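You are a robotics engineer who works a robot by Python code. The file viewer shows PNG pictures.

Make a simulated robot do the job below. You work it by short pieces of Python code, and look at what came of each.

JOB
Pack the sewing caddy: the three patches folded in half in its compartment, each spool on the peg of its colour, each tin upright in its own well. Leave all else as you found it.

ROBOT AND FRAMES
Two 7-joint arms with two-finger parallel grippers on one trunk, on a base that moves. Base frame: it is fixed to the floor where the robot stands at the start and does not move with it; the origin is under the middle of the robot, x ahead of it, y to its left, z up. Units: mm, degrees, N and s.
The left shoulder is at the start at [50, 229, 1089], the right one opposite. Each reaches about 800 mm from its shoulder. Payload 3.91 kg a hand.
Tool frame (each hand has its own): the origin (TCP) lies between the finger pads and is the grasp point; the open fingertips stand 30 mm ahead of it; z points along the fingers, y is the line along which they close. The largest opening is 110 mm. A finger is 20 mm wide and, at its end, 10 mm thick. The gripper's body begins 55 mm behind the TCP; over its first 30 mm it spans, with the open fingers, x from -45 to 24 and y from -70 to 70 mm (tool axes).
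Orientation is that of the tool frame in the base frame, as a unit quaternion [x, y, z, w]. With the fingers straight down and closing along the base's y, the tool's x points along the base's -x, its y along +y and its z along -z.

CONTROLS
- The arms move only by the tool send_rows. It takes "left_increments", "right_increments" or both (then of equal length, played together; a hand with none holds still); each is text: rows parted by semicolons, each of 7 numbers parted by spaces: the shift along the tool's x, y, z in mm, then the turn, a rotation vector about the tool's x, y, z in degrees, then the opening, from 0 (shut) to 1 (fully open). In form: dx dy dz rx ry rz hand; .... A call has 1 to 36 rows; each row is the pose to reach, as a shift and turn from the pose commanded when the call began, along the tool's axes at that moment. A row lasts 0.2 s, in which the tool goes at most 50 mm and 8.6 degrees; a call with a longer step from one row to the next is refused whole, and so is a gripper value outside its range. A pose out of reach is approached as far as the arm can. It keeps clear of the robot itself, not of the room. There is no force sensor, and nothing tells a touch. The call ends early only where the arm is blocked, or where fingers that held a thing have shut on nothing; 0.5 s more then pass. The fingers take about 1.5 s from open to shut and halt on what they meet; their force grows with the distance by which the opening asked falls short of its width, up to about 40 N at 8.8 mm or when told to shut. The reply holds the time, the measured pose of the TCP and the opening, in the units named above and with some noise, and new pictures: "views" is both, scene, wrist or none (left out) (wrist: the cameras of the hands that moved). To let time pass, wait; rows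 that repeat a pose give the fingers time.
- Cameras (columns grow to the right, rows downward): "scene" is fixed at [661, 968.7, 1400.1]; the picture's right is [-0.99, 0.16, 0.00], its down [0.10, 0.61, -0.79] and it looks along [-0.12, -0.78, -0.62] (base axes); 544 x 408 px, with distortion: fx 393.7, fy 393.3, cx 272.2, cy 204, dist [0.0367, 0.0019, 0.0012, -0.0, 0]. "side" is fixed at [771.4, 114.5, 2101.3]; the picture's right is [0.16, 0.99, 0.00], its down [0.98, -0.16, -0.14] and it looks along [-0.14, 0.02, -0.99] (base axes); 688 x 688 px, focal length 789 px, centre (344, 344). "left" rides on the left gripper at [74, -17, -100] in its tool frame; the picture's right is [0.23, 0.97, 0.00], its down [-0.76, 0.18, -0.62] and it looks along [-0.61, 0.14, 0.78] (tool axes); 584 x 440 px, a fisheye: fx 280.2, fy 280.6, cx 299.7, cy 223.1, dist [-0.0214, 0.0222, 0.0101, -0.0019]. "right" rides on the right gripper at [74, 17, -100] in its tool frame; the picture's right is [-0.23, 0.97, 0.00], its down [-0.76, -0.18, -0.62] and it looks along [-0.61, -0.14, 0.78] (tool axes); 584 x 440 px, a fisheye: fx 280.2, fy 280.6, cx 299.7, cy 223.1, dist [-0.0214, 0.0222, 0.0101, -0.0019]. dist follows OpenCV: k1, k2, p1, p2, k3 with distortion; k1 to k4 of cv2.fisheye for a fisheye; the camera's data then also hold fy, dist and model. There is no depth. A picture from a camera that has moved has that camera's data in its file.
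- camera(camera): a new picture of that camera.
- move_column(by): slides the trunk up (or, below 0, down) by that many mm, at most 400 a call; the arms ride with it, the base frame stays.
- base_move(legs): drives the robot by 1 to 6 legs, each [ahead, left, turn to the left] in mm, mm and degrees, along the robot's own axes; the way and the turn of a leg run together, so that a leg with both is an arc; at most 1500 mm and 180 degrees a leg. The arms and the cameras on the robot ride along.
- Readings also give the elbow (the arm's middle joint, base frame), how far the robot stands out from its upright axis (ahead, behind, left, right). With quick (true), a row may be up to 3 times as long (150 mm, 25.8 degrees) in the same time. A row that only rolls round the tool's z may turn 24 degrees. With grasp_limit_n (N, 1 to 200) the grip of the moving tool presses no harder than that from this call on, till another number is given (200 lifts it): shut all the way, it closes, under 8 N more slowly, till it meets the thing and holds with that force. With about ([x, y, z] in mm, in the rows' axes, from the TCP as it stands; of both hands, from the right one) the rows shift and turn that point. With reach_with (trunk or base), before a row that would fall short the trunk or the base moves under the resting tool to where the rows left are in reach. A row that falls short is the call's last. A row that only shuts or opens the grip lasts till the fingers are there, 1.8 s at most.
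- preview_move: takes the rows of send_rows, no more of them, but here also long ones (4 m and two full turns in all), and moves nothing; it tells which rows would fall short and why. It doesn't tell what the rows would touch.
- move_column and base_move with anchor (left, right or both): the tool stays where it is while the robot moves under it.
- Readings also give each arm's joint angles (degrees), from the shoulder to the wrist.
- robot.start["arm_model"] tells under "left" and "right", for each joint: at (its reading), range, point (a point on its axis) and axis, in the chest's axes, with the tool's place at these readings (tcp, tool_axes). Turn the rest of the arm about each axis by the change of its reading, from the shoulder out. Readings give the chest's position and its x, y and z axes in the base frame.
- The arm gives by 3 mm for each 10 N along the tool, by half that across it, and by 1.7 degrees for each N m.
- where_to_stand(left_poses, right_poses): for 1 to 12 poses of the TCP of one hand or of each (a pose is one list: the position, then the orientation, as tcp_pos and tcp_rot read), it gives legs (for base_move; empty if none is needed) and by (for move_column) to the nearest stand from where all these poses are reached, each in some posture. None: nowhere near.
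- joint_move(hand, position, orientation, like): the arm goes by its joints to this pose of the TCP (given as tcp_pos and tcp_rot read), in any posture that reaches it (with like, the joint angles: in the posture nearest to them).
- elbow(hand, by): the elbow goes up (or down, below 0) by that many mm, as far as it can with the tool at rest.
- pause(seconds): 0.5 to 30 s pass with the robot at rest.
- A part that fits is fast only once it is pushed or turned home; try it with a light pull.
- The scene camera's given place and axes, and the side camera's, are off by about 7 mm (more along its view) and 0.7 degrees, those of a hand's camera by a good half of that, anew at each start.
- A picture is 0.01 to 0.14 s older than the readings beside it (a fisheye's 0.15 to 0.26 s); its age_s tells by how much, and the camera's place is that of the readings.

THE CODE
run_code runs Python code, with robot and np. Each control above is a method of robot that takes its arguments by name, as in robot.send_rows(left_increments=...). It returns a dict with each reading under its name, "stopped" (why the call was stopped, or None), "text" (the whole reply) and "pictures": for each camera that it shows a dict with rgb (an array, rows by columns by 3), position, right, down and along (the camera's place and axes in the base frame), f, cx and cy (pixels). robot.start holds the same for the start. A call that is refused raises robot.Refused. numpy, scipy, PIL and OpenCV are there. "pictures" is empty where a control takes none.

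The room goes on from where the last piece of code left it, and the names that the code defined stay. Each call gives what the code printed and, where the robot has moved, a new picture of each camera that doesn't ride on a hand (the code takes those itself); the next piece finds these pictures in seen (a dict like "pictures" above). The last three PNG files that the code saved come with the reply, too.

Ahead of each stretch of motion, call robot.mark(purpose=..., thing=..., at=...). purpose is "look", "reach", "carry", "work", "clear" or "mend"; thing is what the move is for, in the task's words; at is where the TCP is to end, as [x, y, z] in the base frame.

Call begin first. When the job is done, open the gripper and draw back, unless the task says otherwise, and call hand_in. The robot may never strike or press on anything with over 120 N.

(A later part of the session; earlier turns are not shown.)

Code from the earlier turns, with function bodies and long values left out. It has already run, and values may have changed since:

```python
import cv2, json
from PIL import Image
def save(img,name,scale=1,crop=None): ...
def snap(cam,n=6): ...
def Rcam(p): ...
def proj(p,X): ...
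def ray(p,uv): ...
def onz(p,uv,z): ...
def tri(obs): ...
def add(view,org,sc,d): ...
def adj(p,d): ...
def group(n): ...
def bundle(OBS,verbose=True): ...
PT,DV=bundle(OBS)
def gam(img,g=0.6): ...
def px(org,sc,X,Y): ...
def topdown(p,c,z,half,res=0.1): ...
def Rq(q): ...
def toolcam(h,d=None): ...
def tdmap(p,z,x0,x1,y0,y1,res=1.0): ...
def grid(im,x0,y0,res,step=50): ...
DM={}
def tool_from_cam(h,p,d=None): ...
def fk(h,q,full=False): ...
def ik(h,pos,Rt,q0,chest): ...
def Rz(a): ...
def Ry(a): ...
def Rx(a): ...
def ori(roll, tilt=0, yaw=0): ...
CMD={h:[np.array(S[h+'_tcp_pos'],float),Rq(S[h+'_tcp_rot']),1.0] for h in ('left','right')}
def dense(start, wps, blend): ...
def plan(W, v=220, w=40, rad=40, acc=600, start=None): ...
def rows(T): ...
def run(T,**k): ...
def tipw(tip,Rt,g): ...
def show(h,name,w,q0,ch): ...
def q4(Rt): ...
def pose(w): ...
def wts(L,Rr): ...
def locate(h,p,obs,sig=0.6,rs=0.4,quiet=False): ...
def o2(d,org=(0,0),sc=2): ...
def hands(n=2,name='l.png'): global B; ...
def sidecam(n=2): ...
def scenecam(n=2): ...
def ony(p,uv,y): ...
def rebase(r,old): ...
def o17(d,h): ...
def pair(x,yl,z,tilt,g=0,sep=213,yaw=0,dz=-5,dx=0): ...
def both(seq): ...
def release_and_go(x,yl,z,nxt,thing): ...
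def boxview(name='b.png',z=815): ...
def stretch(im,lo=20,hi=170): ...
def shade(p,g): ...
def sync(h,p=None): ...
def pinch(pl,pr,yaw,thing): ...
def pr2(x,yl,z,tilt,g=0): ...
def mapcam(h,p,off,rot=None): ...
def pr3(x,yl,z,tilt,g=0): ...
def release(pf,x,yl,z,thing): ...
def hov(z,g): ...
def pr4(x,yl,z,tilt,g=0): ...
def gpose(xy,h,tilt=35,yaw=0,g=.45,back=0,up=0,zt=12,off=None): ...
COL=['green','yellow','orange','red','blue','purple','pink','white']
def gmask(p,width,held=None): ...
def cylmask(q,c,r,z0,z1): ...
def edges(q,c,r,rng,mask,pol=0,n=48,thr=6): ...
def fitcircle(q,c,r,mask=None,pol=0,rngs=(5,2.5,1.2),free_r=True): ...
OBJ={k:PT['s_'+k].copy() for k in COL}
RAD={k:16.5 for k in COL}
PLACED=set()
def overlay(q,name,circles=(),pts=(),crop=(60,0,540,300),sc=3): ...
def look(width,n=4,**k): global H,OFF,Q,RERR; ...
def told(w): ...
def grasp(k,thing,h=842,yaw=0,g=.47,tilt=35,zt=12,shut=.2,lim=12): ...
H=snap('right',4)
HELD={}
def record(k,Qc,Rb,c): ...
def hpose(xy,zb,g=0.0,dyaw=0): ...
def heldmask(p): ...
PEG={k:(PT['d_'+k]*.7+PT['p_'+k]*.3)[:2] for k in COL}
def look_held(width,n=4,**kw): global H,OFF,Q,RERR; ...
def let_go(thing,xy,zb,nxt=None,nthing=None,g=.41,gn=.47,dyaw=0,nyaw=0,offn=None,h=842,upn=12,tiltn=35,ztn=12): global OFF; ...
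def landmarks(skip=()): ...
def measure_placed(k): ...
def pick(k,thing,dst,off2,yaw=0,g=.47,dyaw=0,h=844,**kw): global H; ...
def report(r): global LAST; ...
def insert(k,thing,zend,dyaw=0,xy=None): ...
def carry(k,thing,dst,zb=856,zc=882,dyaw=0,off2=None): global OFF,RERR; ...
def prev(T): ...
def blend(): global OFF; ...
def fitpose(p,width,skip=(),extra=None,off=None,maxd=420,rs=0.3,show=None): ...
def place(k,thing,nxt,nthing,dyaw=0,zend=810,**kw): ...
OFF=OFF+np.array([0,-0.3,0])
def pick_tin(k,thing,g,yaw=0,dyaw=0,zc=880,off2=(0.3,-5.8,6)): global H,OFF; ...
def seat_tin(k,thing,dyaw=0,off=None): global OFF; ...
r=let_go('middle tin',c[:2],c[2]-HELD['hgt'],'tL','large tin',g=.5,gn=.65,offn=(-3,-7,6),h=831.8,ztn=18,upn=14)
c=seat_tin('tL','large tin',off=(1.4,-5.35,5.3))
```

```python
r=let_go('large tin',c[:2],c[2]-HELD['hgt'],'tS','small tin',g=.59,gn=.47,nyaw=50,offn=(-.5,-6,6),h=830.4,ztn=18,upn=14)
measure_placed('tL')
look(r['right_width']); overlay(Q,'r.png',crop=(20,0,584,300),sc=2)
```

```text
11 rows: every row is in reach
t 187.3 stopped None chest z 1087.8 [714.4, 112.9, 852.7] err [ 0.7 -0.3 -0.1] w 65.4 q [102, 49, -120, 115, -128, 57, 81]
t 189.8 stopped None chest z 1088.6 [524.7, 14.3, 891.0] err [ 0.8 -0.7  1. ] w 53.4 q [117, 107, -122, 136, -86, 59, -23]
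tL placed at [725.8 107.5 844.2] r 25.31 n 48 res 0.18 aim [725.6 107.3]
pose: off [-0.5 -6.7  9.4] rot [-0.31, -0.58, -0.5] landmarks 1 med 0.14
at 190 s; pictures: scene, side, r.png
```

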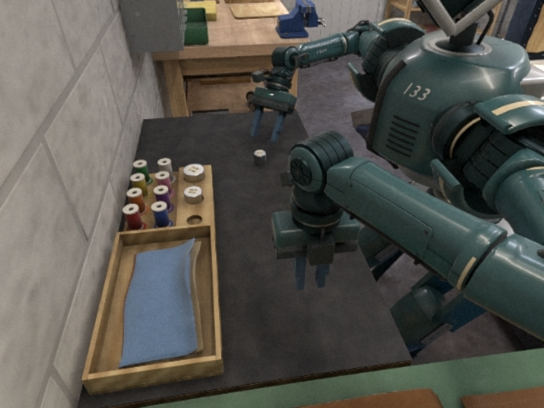

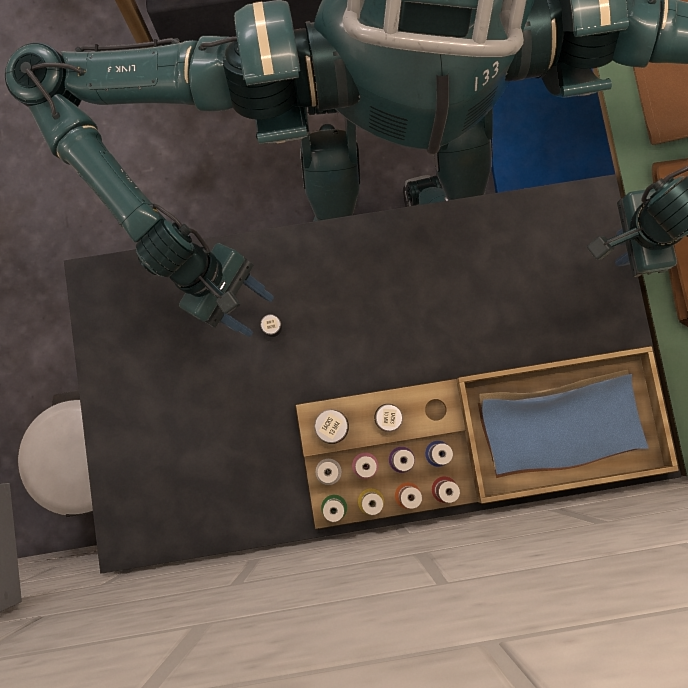

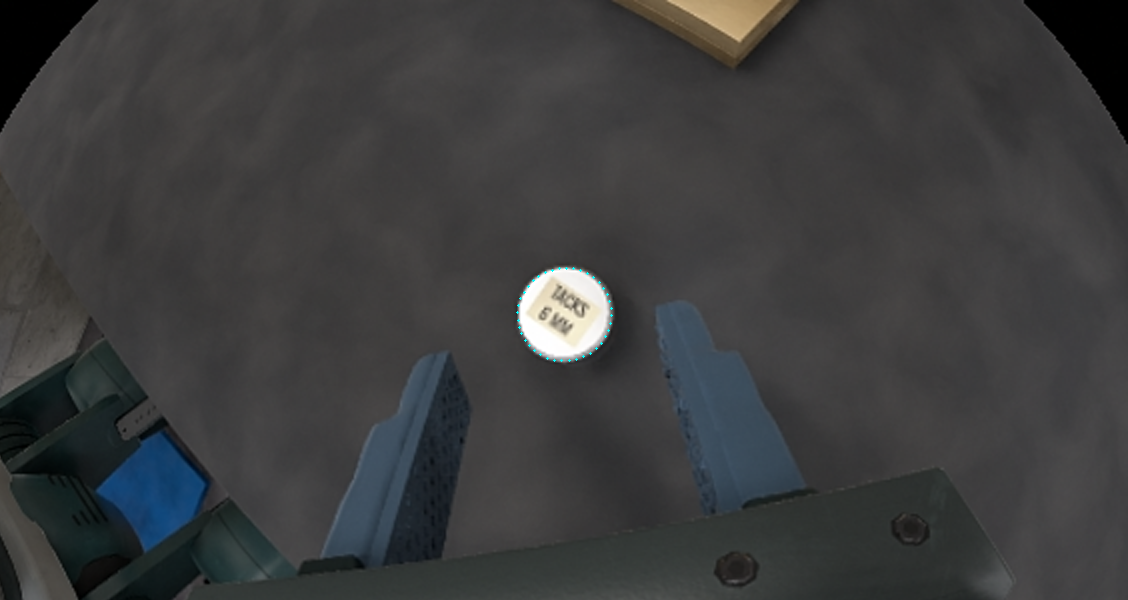

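```python
RAD['tS']=15.9
OFF[0]-=0.7
pick_tin('tS','small tin',.47,yaw=50,dyaw=-50,zc=856,off2=(1.5,-4.7,5.5))
```

```text
target [546.6  36.7 832.4] 16.160134110162552 map [546.7  36.7 832.4]
t 193.1 stopped None chest z 1088.5 [540.4, 35.3, 839.1] err [ 0.1 -0.2 -1.1] w 31.0 q [104, 97, -124, 134, -96, 42, -17]
pose: off [ 0.3 -7.3  7.6] rot [-0.3, -0.61, -0.5] landmarks 1 med 0.06
gripped [546.7  36.7 832.4] 15.831772625723469 28
held top in tool [ 0.6 -1.2 17.8]
lowest finger corner 816.3252570579448
t 195.8 stopped None chest z 1088.4 [714.9, 282.3, 868.5] err [ 0.6  0.3 -2.7] w 31.0 q [95, 21, -107, 104, -125, 72, 92]
pose: off [ 1.7 -4.7  6.3] rot [-0.56, -0.77, -0.56] landmarks 13 med 0.15
held top [727.  278.8 860.7] seen [726.9 278.6 860.7] r 15.80 n 22 tilt since grasp [-0.49, -0.49, -50.03]
at 196 s; pictures: scene, side, g.png, r.png
```

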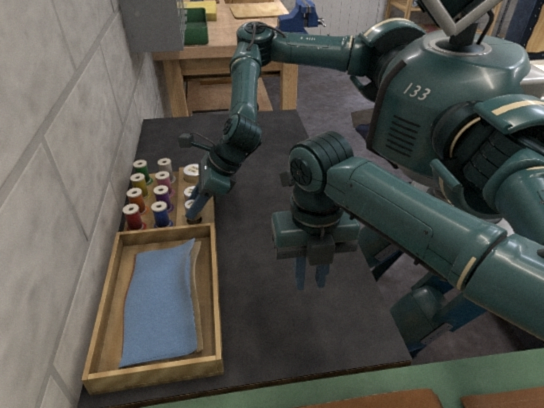

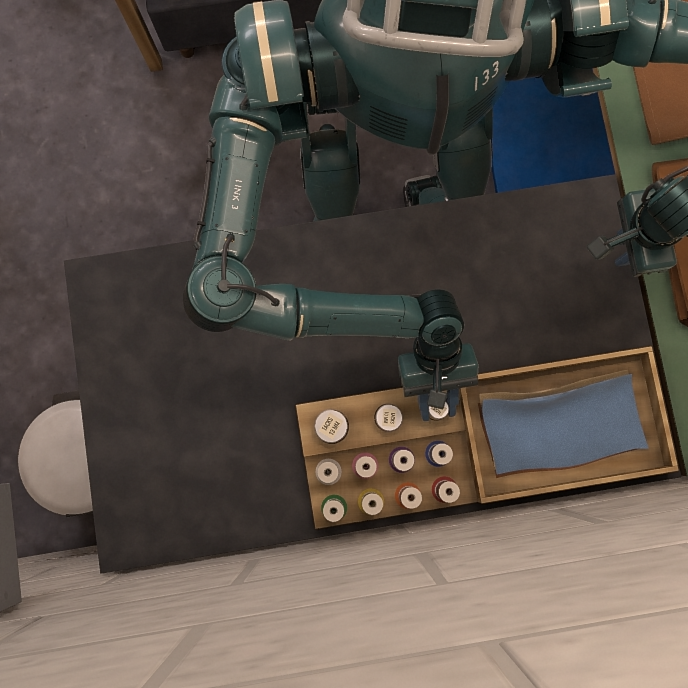

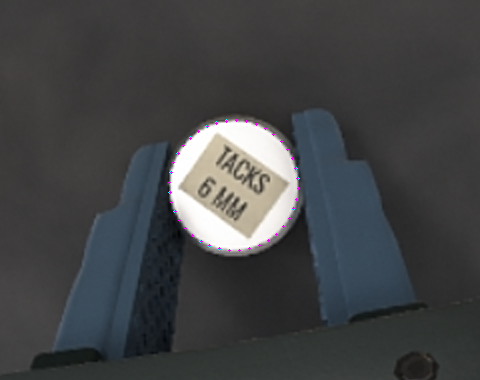

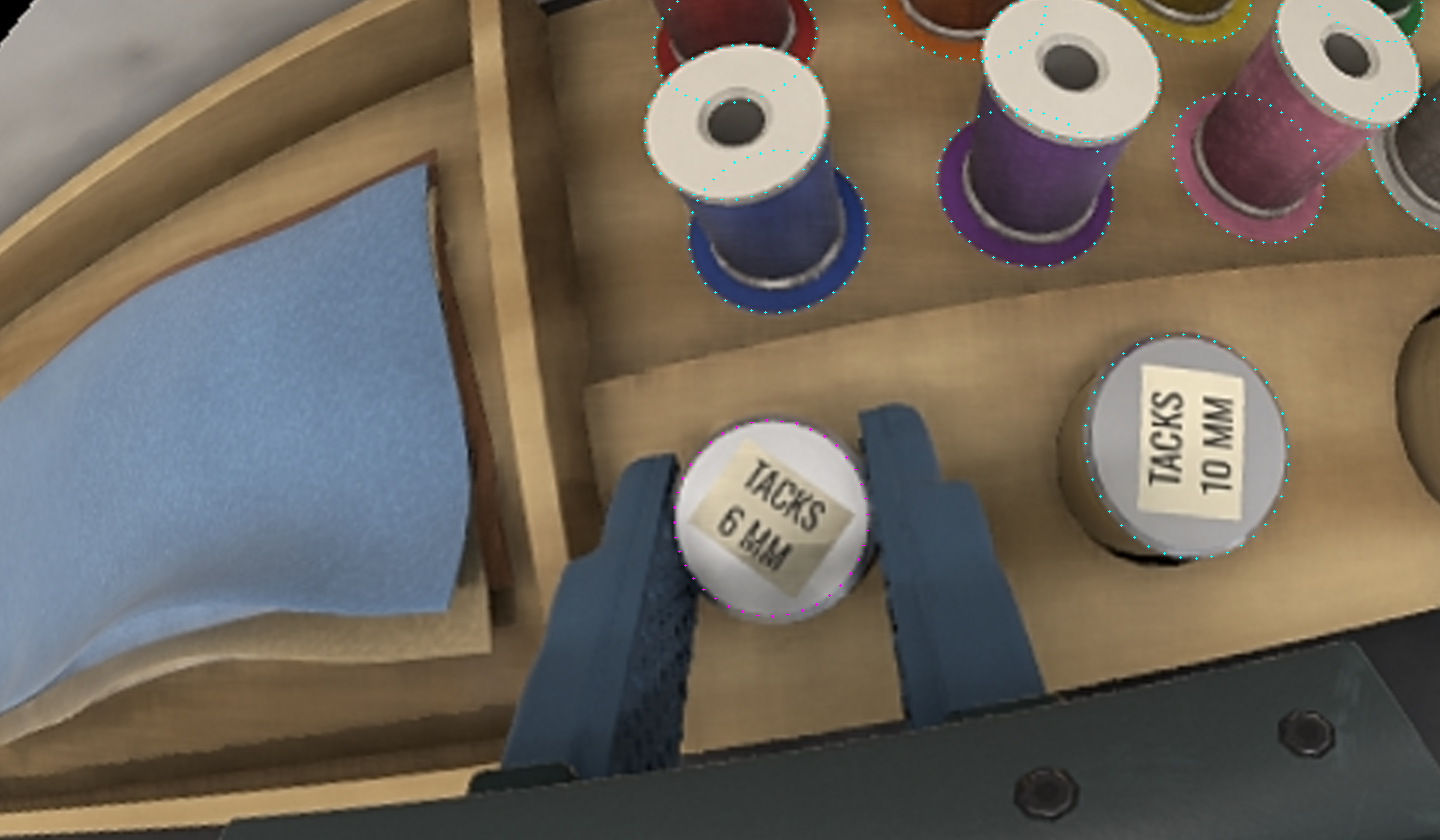

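```python
b,Rb=tool_from_cam('right',Q,DM['right']); c=b+Rb@HELD['top']
E=edges(Q,c,17.1,0.7,gmask(H,31),0,n=72,thr=3); P=onz(Q,E,c[2])[:,:2]; print(len(E),np.round(np.linalg.norm(P-c[:2],axis=1),1))
s1=scenecam(6); s2=sidecam(4)
im=cv2.resize(gam(s1['rgb'],.8)[190:235,170:215],None,fx=16,fy=16,interpolation=cv2.INTER_CUBIC)
a=np.linspace(0,2*np.pi,40,endpoint=False)
for f_,col in ((0,(255,0,0)),(0.045,(0,255,0))):
    cc=Q['position']+(c-Q['position'])*(1-f_); print(f_,cc)
    for u in proj(s1,np.stack([cc[0]+16*np.cos(a),cc[1]+16*np.sin(a),np.full(40,cc[2])],1)): cv2.circle(im,tuple(np.round((u-[170,190]+.5)*16).astype(int).tolist()),2,col,-1)
Image.fromarray(im).save('s.png')
```

```text
17 [16.9 17.  17.  16.9 17.2 17.2 17.2 17.2 17.2 17.2 17.2 17.2 17.4 17.3 17.3 17.1 17. ]
0 [727.  278.8 860.7]
0.045 [726.7 278.  866.8]
at 196 s; pictures: s.png
```

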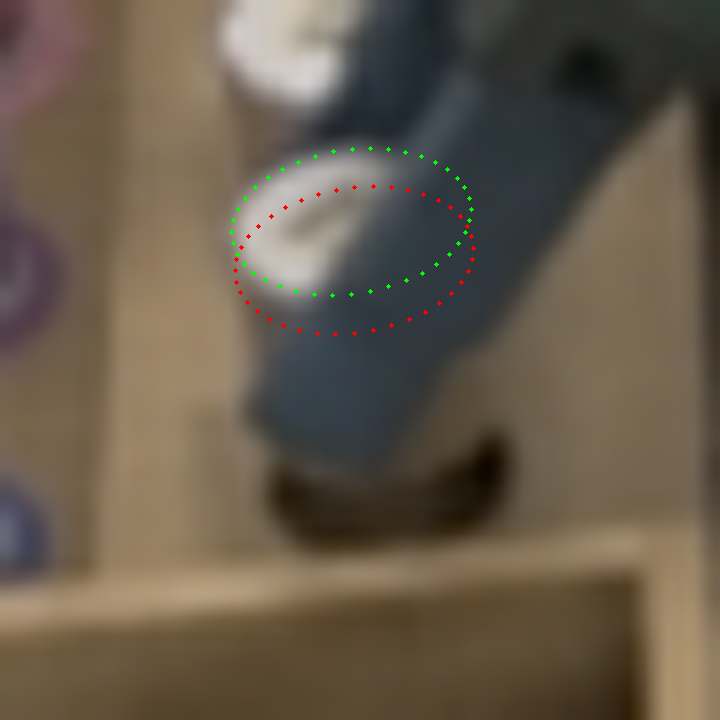

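```python
cc=Q['position']+(c-Q['position'])*(1-0.043); HELD['top']=Rb.T@(cc-b); HELD['hgt']=33.0; RAD['tS']=15.2
low=(b+Rb@np.array([-10,0,30]))[2]-(cc[2]-33); print(HELD['top'],'finger corner above tin bottom',low)
zb=max(811,822-low); print(zb)
OFF=np.array([1.8,-4.7,5.5]); xy=PT['wS'][:2]+[0,.15]
W=[hpose(xy,826,dyaw=-50),hpose(xy,818,dyaw=-50),hpose(xy,zb,dyaw=-50)]
robot.mark(purpose='carry',thing='small tin',at=list(map(float,W[-1][0])))
r=run(plan({'right':W},v=[22,20,22],rad=[1,1],acc=300)); f,c=look_held(r['right_width'])
print('off well',c[:2]-xy,'slip',f[0]-c,'bottom z %.1f'%(c[2]-33))
overlay(Q,'r.png',[(c,16)],crop=(100,80,480,300)); save(scenecam(3)['rgb'],'s.png',8,(150,150,240,240))
```

```text
[ 3.6 -0.4 12.8] finger corner above tin bottom 11.111772918556426
811
t 197.4 stopped None chest z 1088.5 [714.8, 283.1, 849.3] err [0.5 0.1 2.4] w 31.0 q [92, 21, -108, 103, -128, 71, 93]
pose: off [ 2.1 -4.8  5.5] rot [-0.43, -0.65, -0.59] landmarks 12 med 0.16
held top [726.9 278.8 846.3] seen [726.1 278.7 846.3] r 15.71 n 29 tilt since grasp [0.06, 0.11, -50.03]
off well [0.5 0.1] slip [-0.8 -0.1  0. ] bottom z 813.3
at 197 s; pictures: scene, side, r.png, s.png
```

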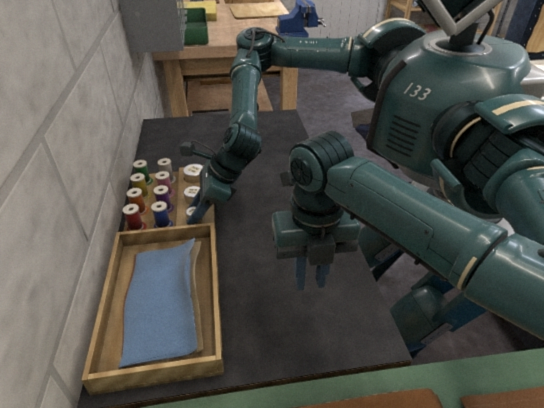

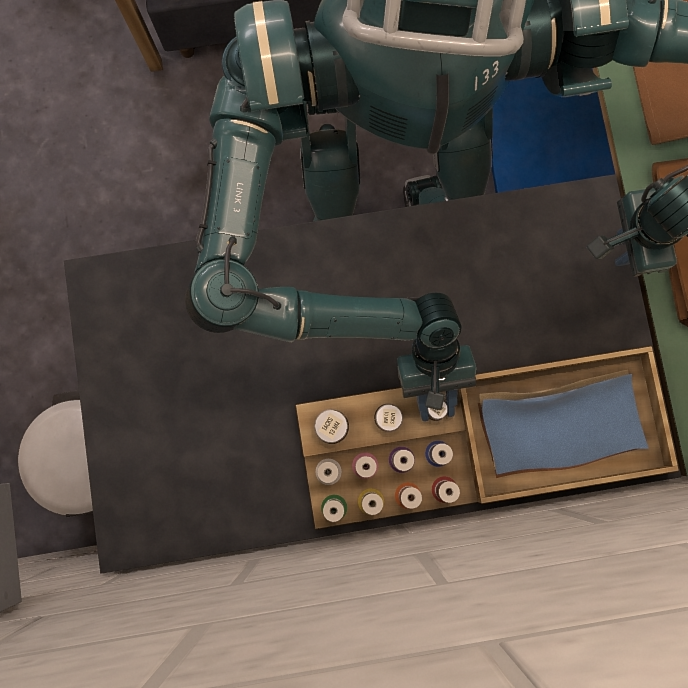

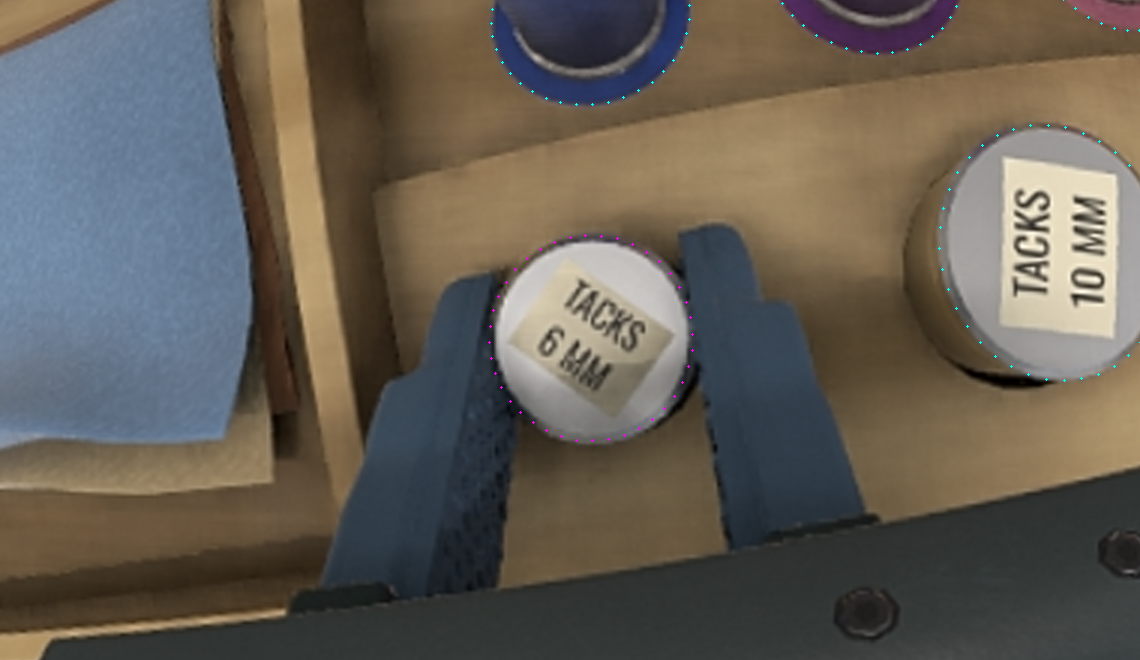

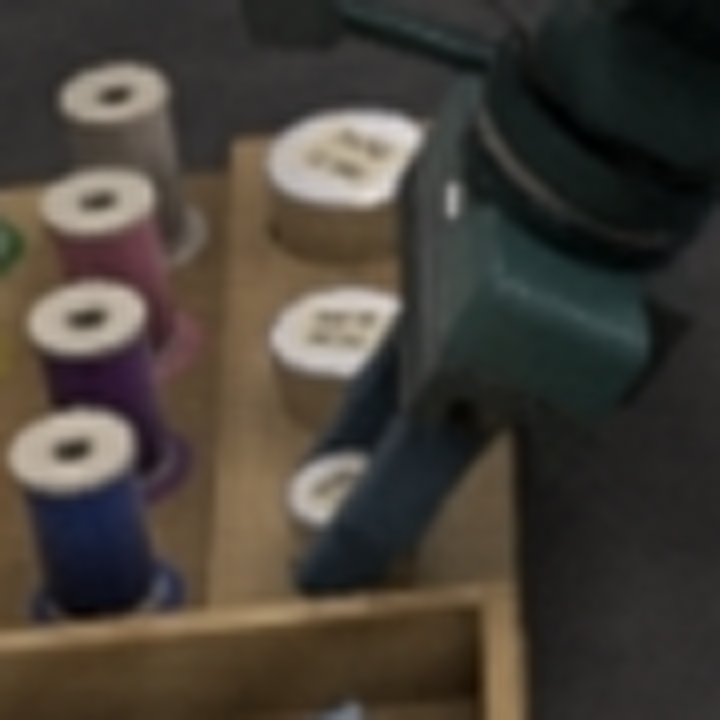

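```python
p0,Rt,_=CMD['right']; g=.37
end=(np.array([610,215,955.]),ori(180,22),1.0)
robot.mark(purpose='clear',thing='small tin',at=list(map(float,end[0])))
st={'right':[p0,Rt,g]}
T2=plan({'right':[(p0-20*Rt[:,2]+[0,0,8],Rt,g),(p0-50*Rt[:,2]+[0,0,26],Rt,g),end]},v=[100,160,160],rad=[8,20],start=st)['right']
Tr=[[p0,Rt,g]]+T2; pl,Rl,gl=CMD['left']
Tl=[[pl,Rl,gl]]+[[pl,Rl,x] for x in np.linspace(gl,1,len(T2))]
prev({'right':Tr,'left':Tl})
r=run({'right':Tr[:1]}); r=run({'right':Tr[1:],'left':Tl[1:]},grasp_limit_n=200)
print(r['left_width'],r['right_width'])
PLACED.add('tS'); OBJ['tS']=np.array([xy[0],xy[1],843.4]); RAD['tS']=16
s1=scenecam(8); s2=sidecam(8)
save(gam(s2['rgb'],.85),'a.png',3.4,(285,335,688,540)); save(gam(s1['rgb'],.85),'b.png',4.5,(75,145,245,400))
```

```text
9 rows: every row is in reach
t 198.0 stopped None chest z 1088.4 [714.5, 284.6, 849.2] err [ 0.   1.4 -0. ] w 40.7 q [92, 21, -108, 103, -128, 71, 94]
t 200.1 stopped None chest z 1087.5 [609.9, 213.9, 952.8] err [-0.1 -1.1 -2.2] w 109.8 q [106, 38, -98, 126, -101, 83, 89]
109.6 109.8
at 200 s; pictures: scene, side, a.png, b.png
```

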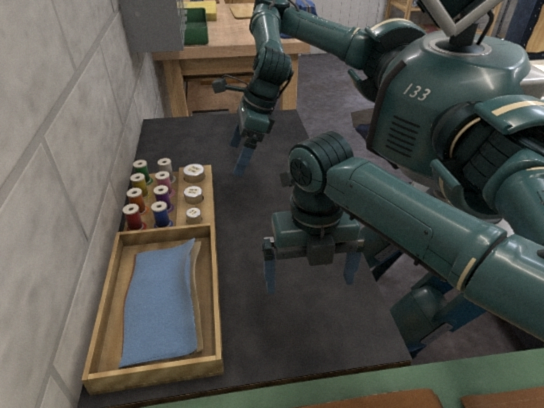

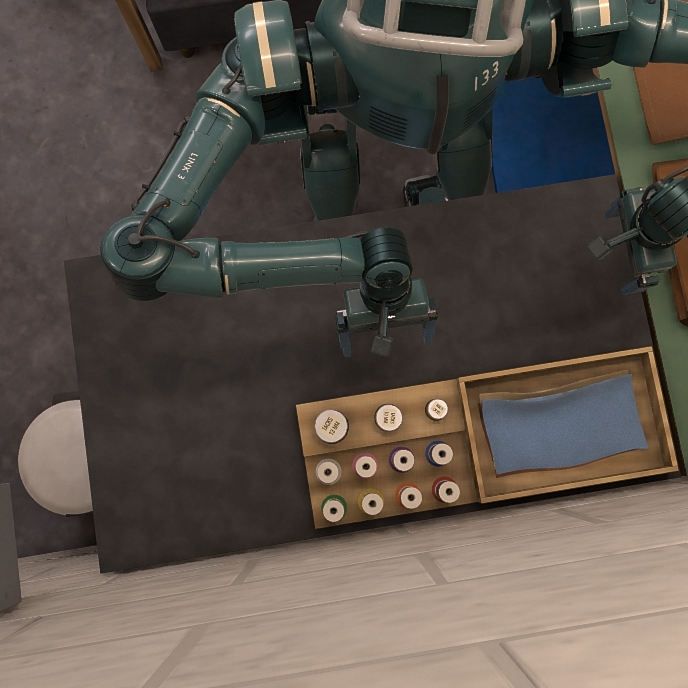

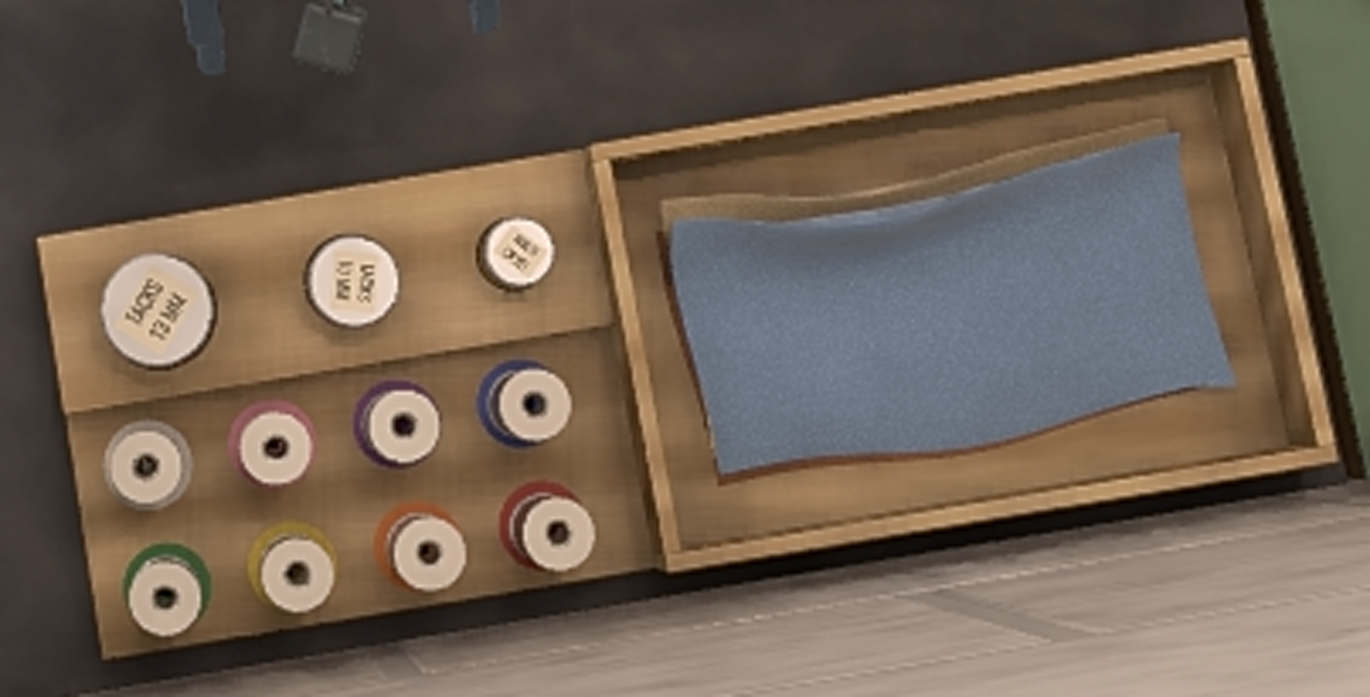

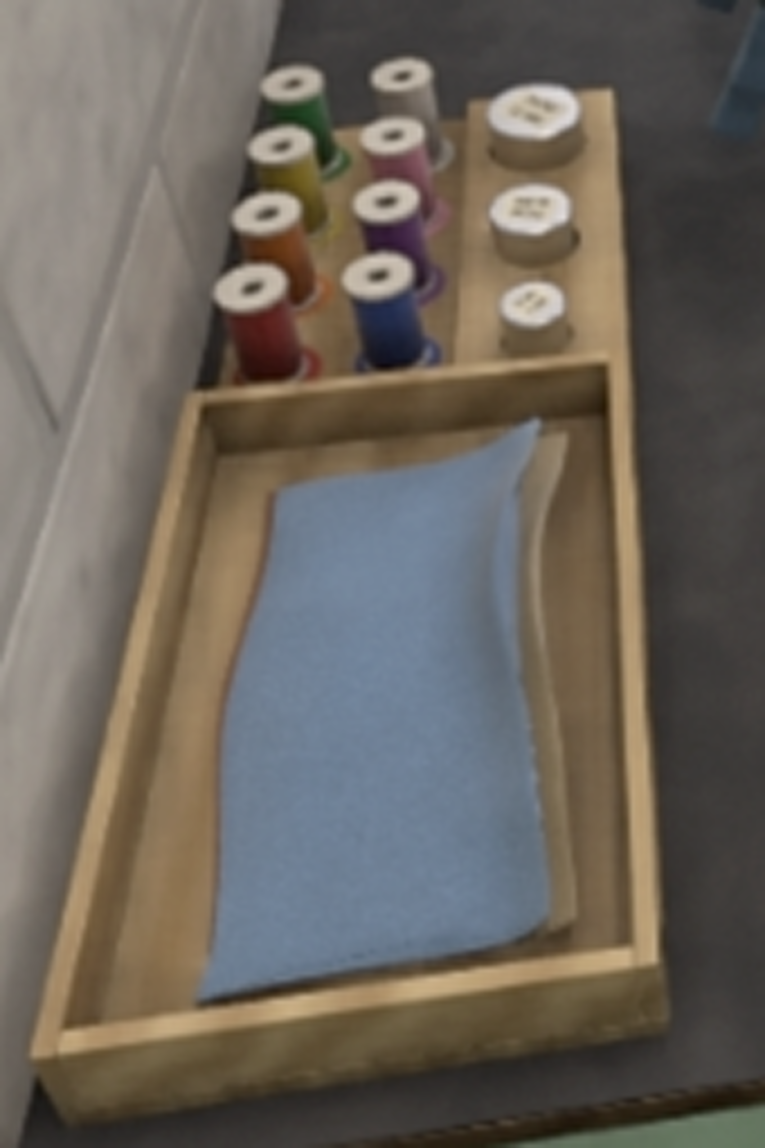

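```python
for k in COL+['tS','tM','tL']:
    a=fitcircle(s2,OBJ[k],RAD[k],None,-1,rngs=(3,2.5)); b=fitcircle(s1,OBJ[k],RAD[k],None,-1,rngs=(5,4))
    X=tri([(s2,proj(s2,a[0])[0]),(s1,proj(s1,b[0])[0])]); t=PEG[k] if k in COL else PT['w'+k[1]][:2]
    print(k,'top',X,'off centre',X[:2]-t)
for n,a,b in [('blue fold right',(672,220),(538,418)),('blue fold left',(1179,133),(553,912)),('blue hem right',(721,474),(277,492)),('blue hem left',(1234,386),(197,1001))]:
    print(n,tri([(s2,px((285,335),3.4,*a)),(s1,px((75,145),4.5,*b))]))
# crest of the blue fold: scene rays against the crest's place seen from above
for uv in [(497,560),(494,600),(505,650)]:
    d=ray(s1,px((75,145),4.5,*uv))[0]; t=(737-s1['position'][0])/d[0]; print('crest',s1['position']+d*t)
H=snap('right',3); save(H['rgb'],'r.png',2)
```

```text
green top [855.3  90.4 863.2] off centre [ 1.  -0.6]
yellow top [854.8 151.4 863.9] off centre [0.5 0.1]
orange top [855.3 212.1 863.5] off centre [1.  0.9]
red top [856.1 271.4 863.5] off centre [1.6 0.2]
blue top [797.2 271.2 863.3] off centre [0.7 0.1]
purple top [797.  210.6 863.4] off centre [ 0.5 -0.8]
pink top [797.4 151.  863.7] off centre [ 1.2 -0.3]
white top [795.9  91.3 864.1] off centre [-0.4  0. ]
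tS top [726.1 279.4 843.1] off centre [-0.3  0.9]
tM top [727.6 200.5 843.4] off centre [1.3 0. ]
tL top [725.5 107.5 843.7] off centre [-0.5 -0.8]
blue fold right [724.1 354.  835.9]
blue fold left [721.1 602.2 827.5]
blue hem right [844.9 359.  812. ]
blue hem left [843.6 607.6 814.2]
crest [737.  471.7 870.6]
crest [737.  497.1 875.9]
crest [737.  495.2 844.1]
at 200 s; pictures: r.png
```

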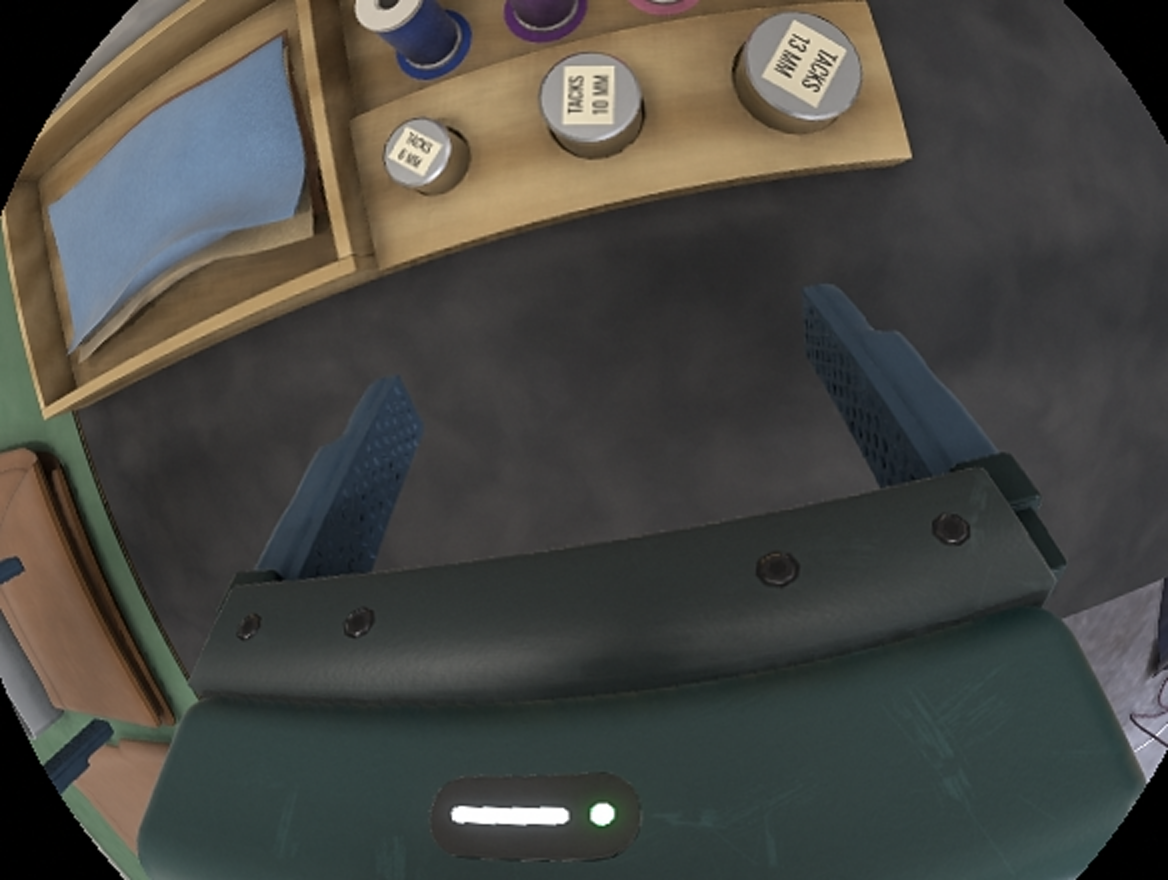

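```python
OFF=np.array([1.5,-5,6.]); H=snap('right',8); Q,_,_=fitpose(H,110)
ims=[]
def crestline(q,z): return tdmap(q,z,705,775,340,620,0.25)
for z in (828,836,844):
    ims.append(grid(np.vstack([stretch(crestline(s2,z),40,150)]),705,340,.25,20)); ims.append(grid(stretch(crestline(Q,z),60,210),705,340,.25,20))
save(np.vstack(ims),'a.png',0.9)
```

```text
pose: off [ 4.4 -2.3  7.5] rot [-0.33, -0.61, -0.56] landmarks 6 med 0.13
at 200 s; pictures: a.png
```

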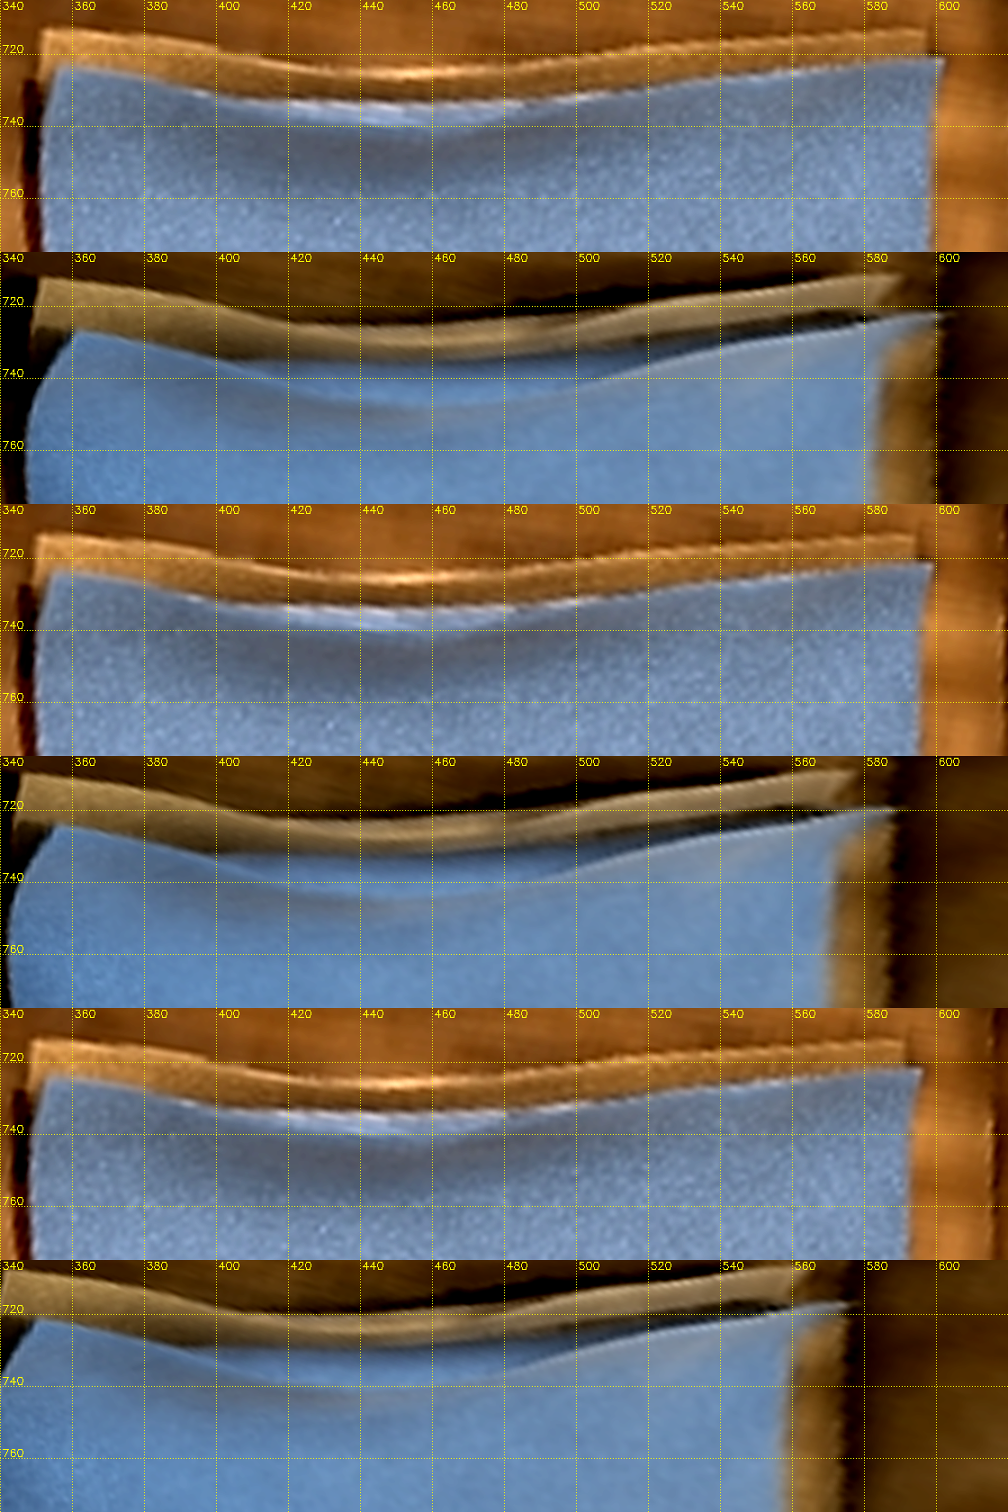

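```python
B={'left':snap('left',2)}; sync('left')
Rl=ori(180,27)
def cw(x,z,g=.45,y=456): return (np.array([x,y,z],float)+10*Rl[:,0]-30*Rl[:,2],Rl,g)
W=[cw(750,895),cw(760,852),cw(757,833),cw(742,828),cw(726,823.5)]
T=plan({'left':W},v=[200,130,60,45,35],rad=[30,6,4,4]); prev(T)
robot.mark(purpose='work',thing='blue patch',at=list(map(float,W[-1][0])))
r=run(T); print(r['left_tcp_pos'],CMD['left'][0],r['left_joint angles'])
save(snap('left',2)['rgb'],'l.png',2)
W=[cw(721,845),cw(705,890,.5),(np.array([600,520,960.]),ori(180,15),1.0)]
T=plan({'left':W},v=[60,140,170],rad=[8,20]); prev(T)
robot.mark(purpose='clear',thing='blue patch',at=list(map(float,W[-1][0])))
r=run(T); print(r['left_tcp_pos'],r['left_width'])
s1=scenecam(6); s2=sidecam(6); H=snap('right',6); Q,_,_=fitpose(H,110); ims=[]
for z in (828,836):
    ims.append(grid(stretch(crestline(s2,z),40,150),705,340,.25,20)); ims.append(grid(stretch(crestline(Q,z),60,210),705,340,.25,20))
save(np.vstack(ims),'a.png',0.9); save(gam(s1['rgb'],.85),'b.png',4.5,(75,145,245,400))
```

```text
sync left [ 0.   0.6 -0.4] [-0.14, -0.13, -0.24]
19 rows: every row is in reach
t 204.1 stopped None chest z 1087.8 [610.0, 214.3, 952.7] err [ 0.  -0.7 -2.3] w 109.8 q [106, 38, -99, 126, -101, 83, 89]
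[721.5, 455.8, 854.8] [721.3 456.  854.8] [96.7, 35.6, -110.1, 105.8, -117.1, 65.6, 79.2]
8 rows: every row is in reach
t 206.1 stopped None chest z 1088.0 [610.1, 214.3, 952.7] err [ 0.1 -0.7 -2.3] w 109.8 q [106, 38, -99, 126, -101, 83, 89]
[600.4, 519.1, 960.0] 109.8
pose: off [ 2.1 -3.9  8.2] rot [-0.34, -0.56, -0.54] landmarks 6 med 0.13
at 206 s; pictures: scene, side, l.png, a.png, b.png
```

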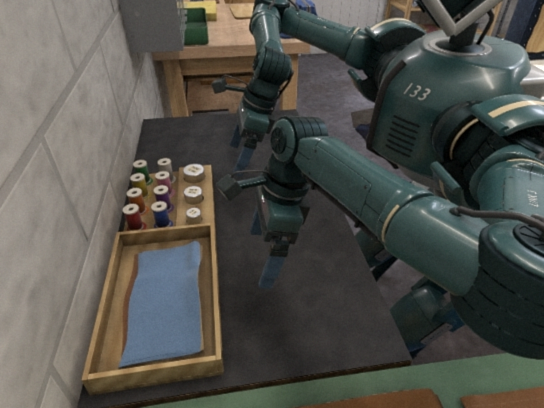

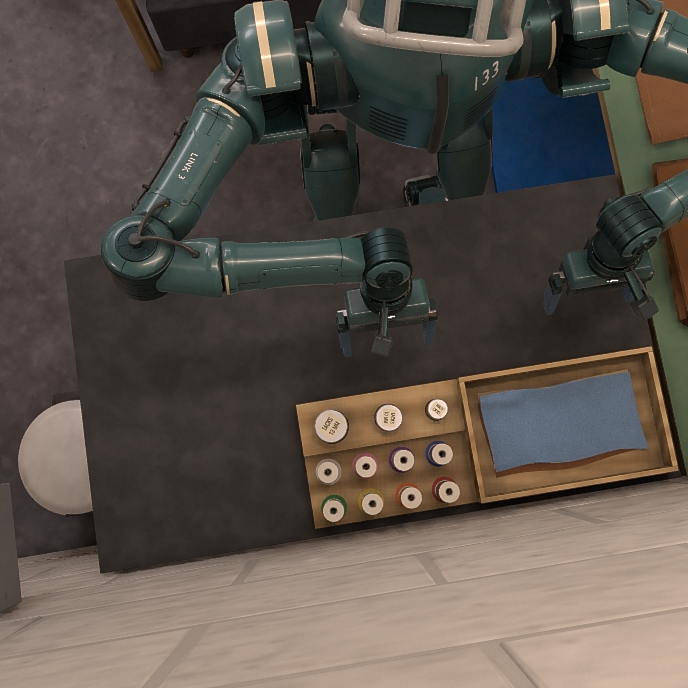

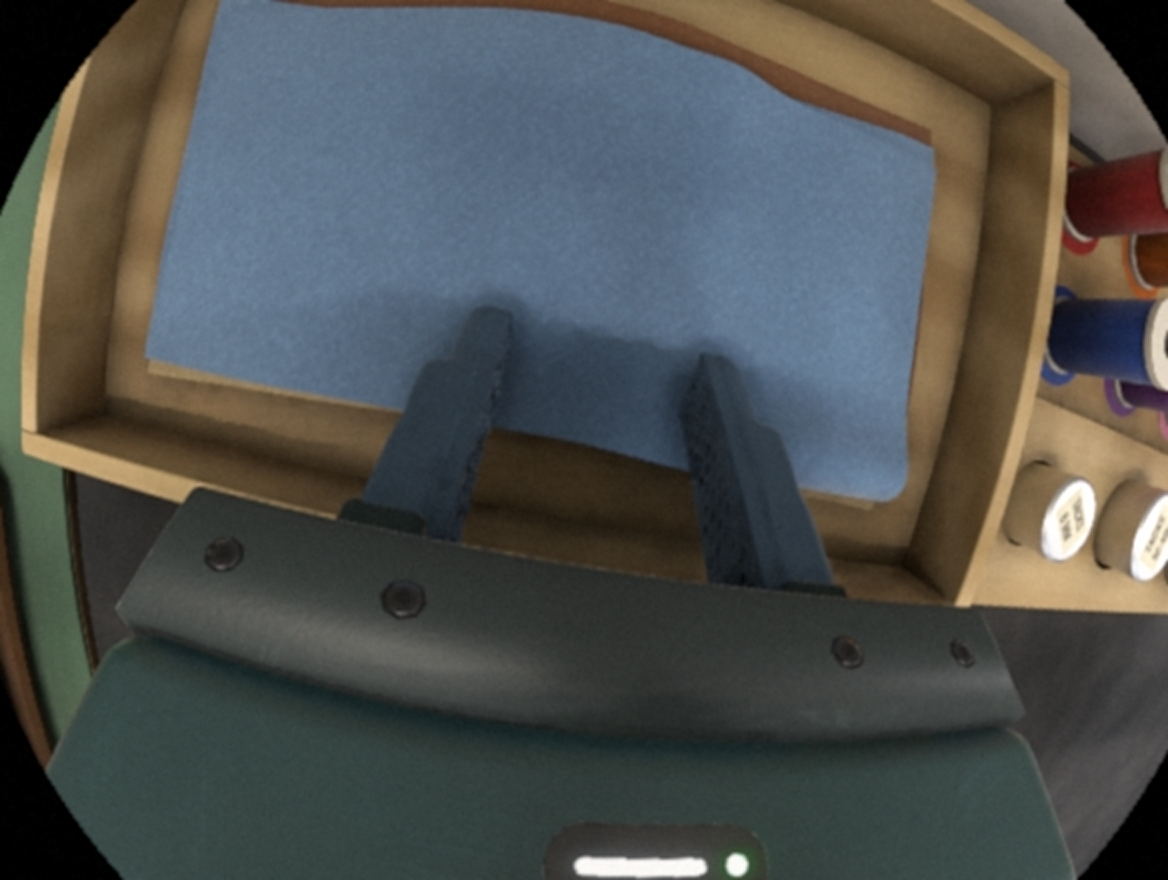

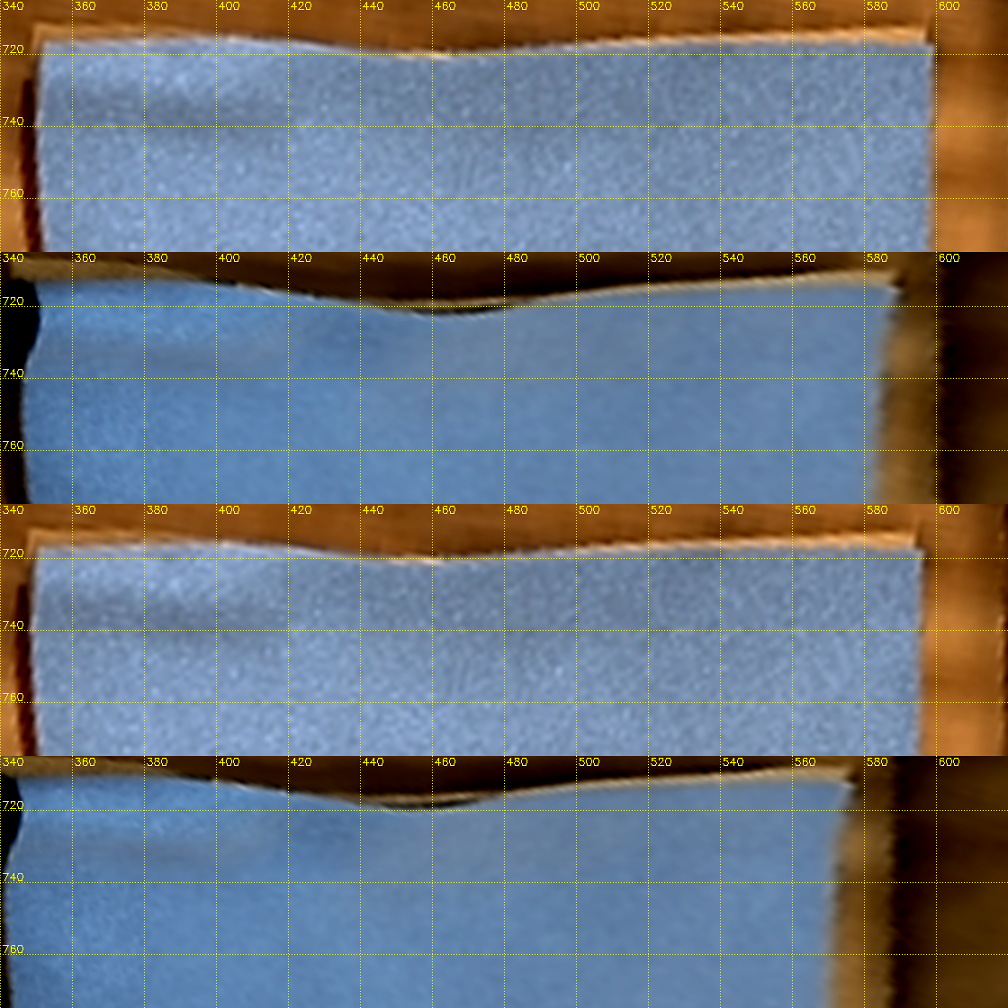

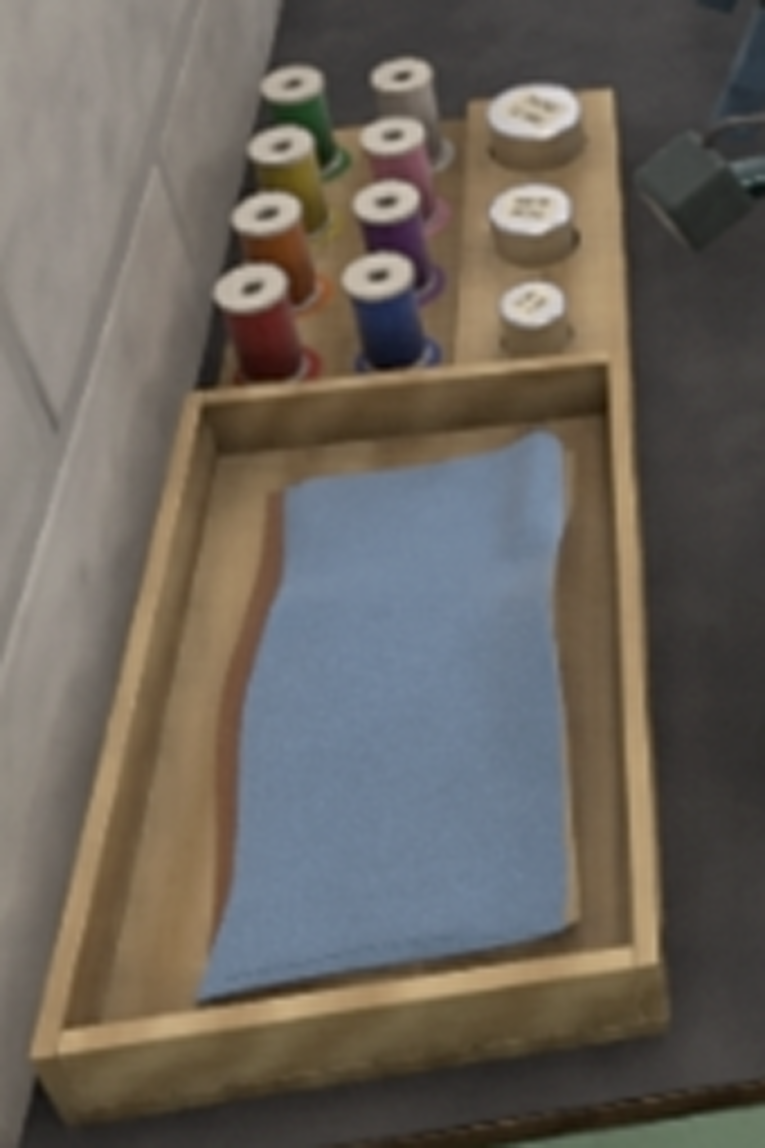

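Request:
hand_in()

```text
Handed in.
```

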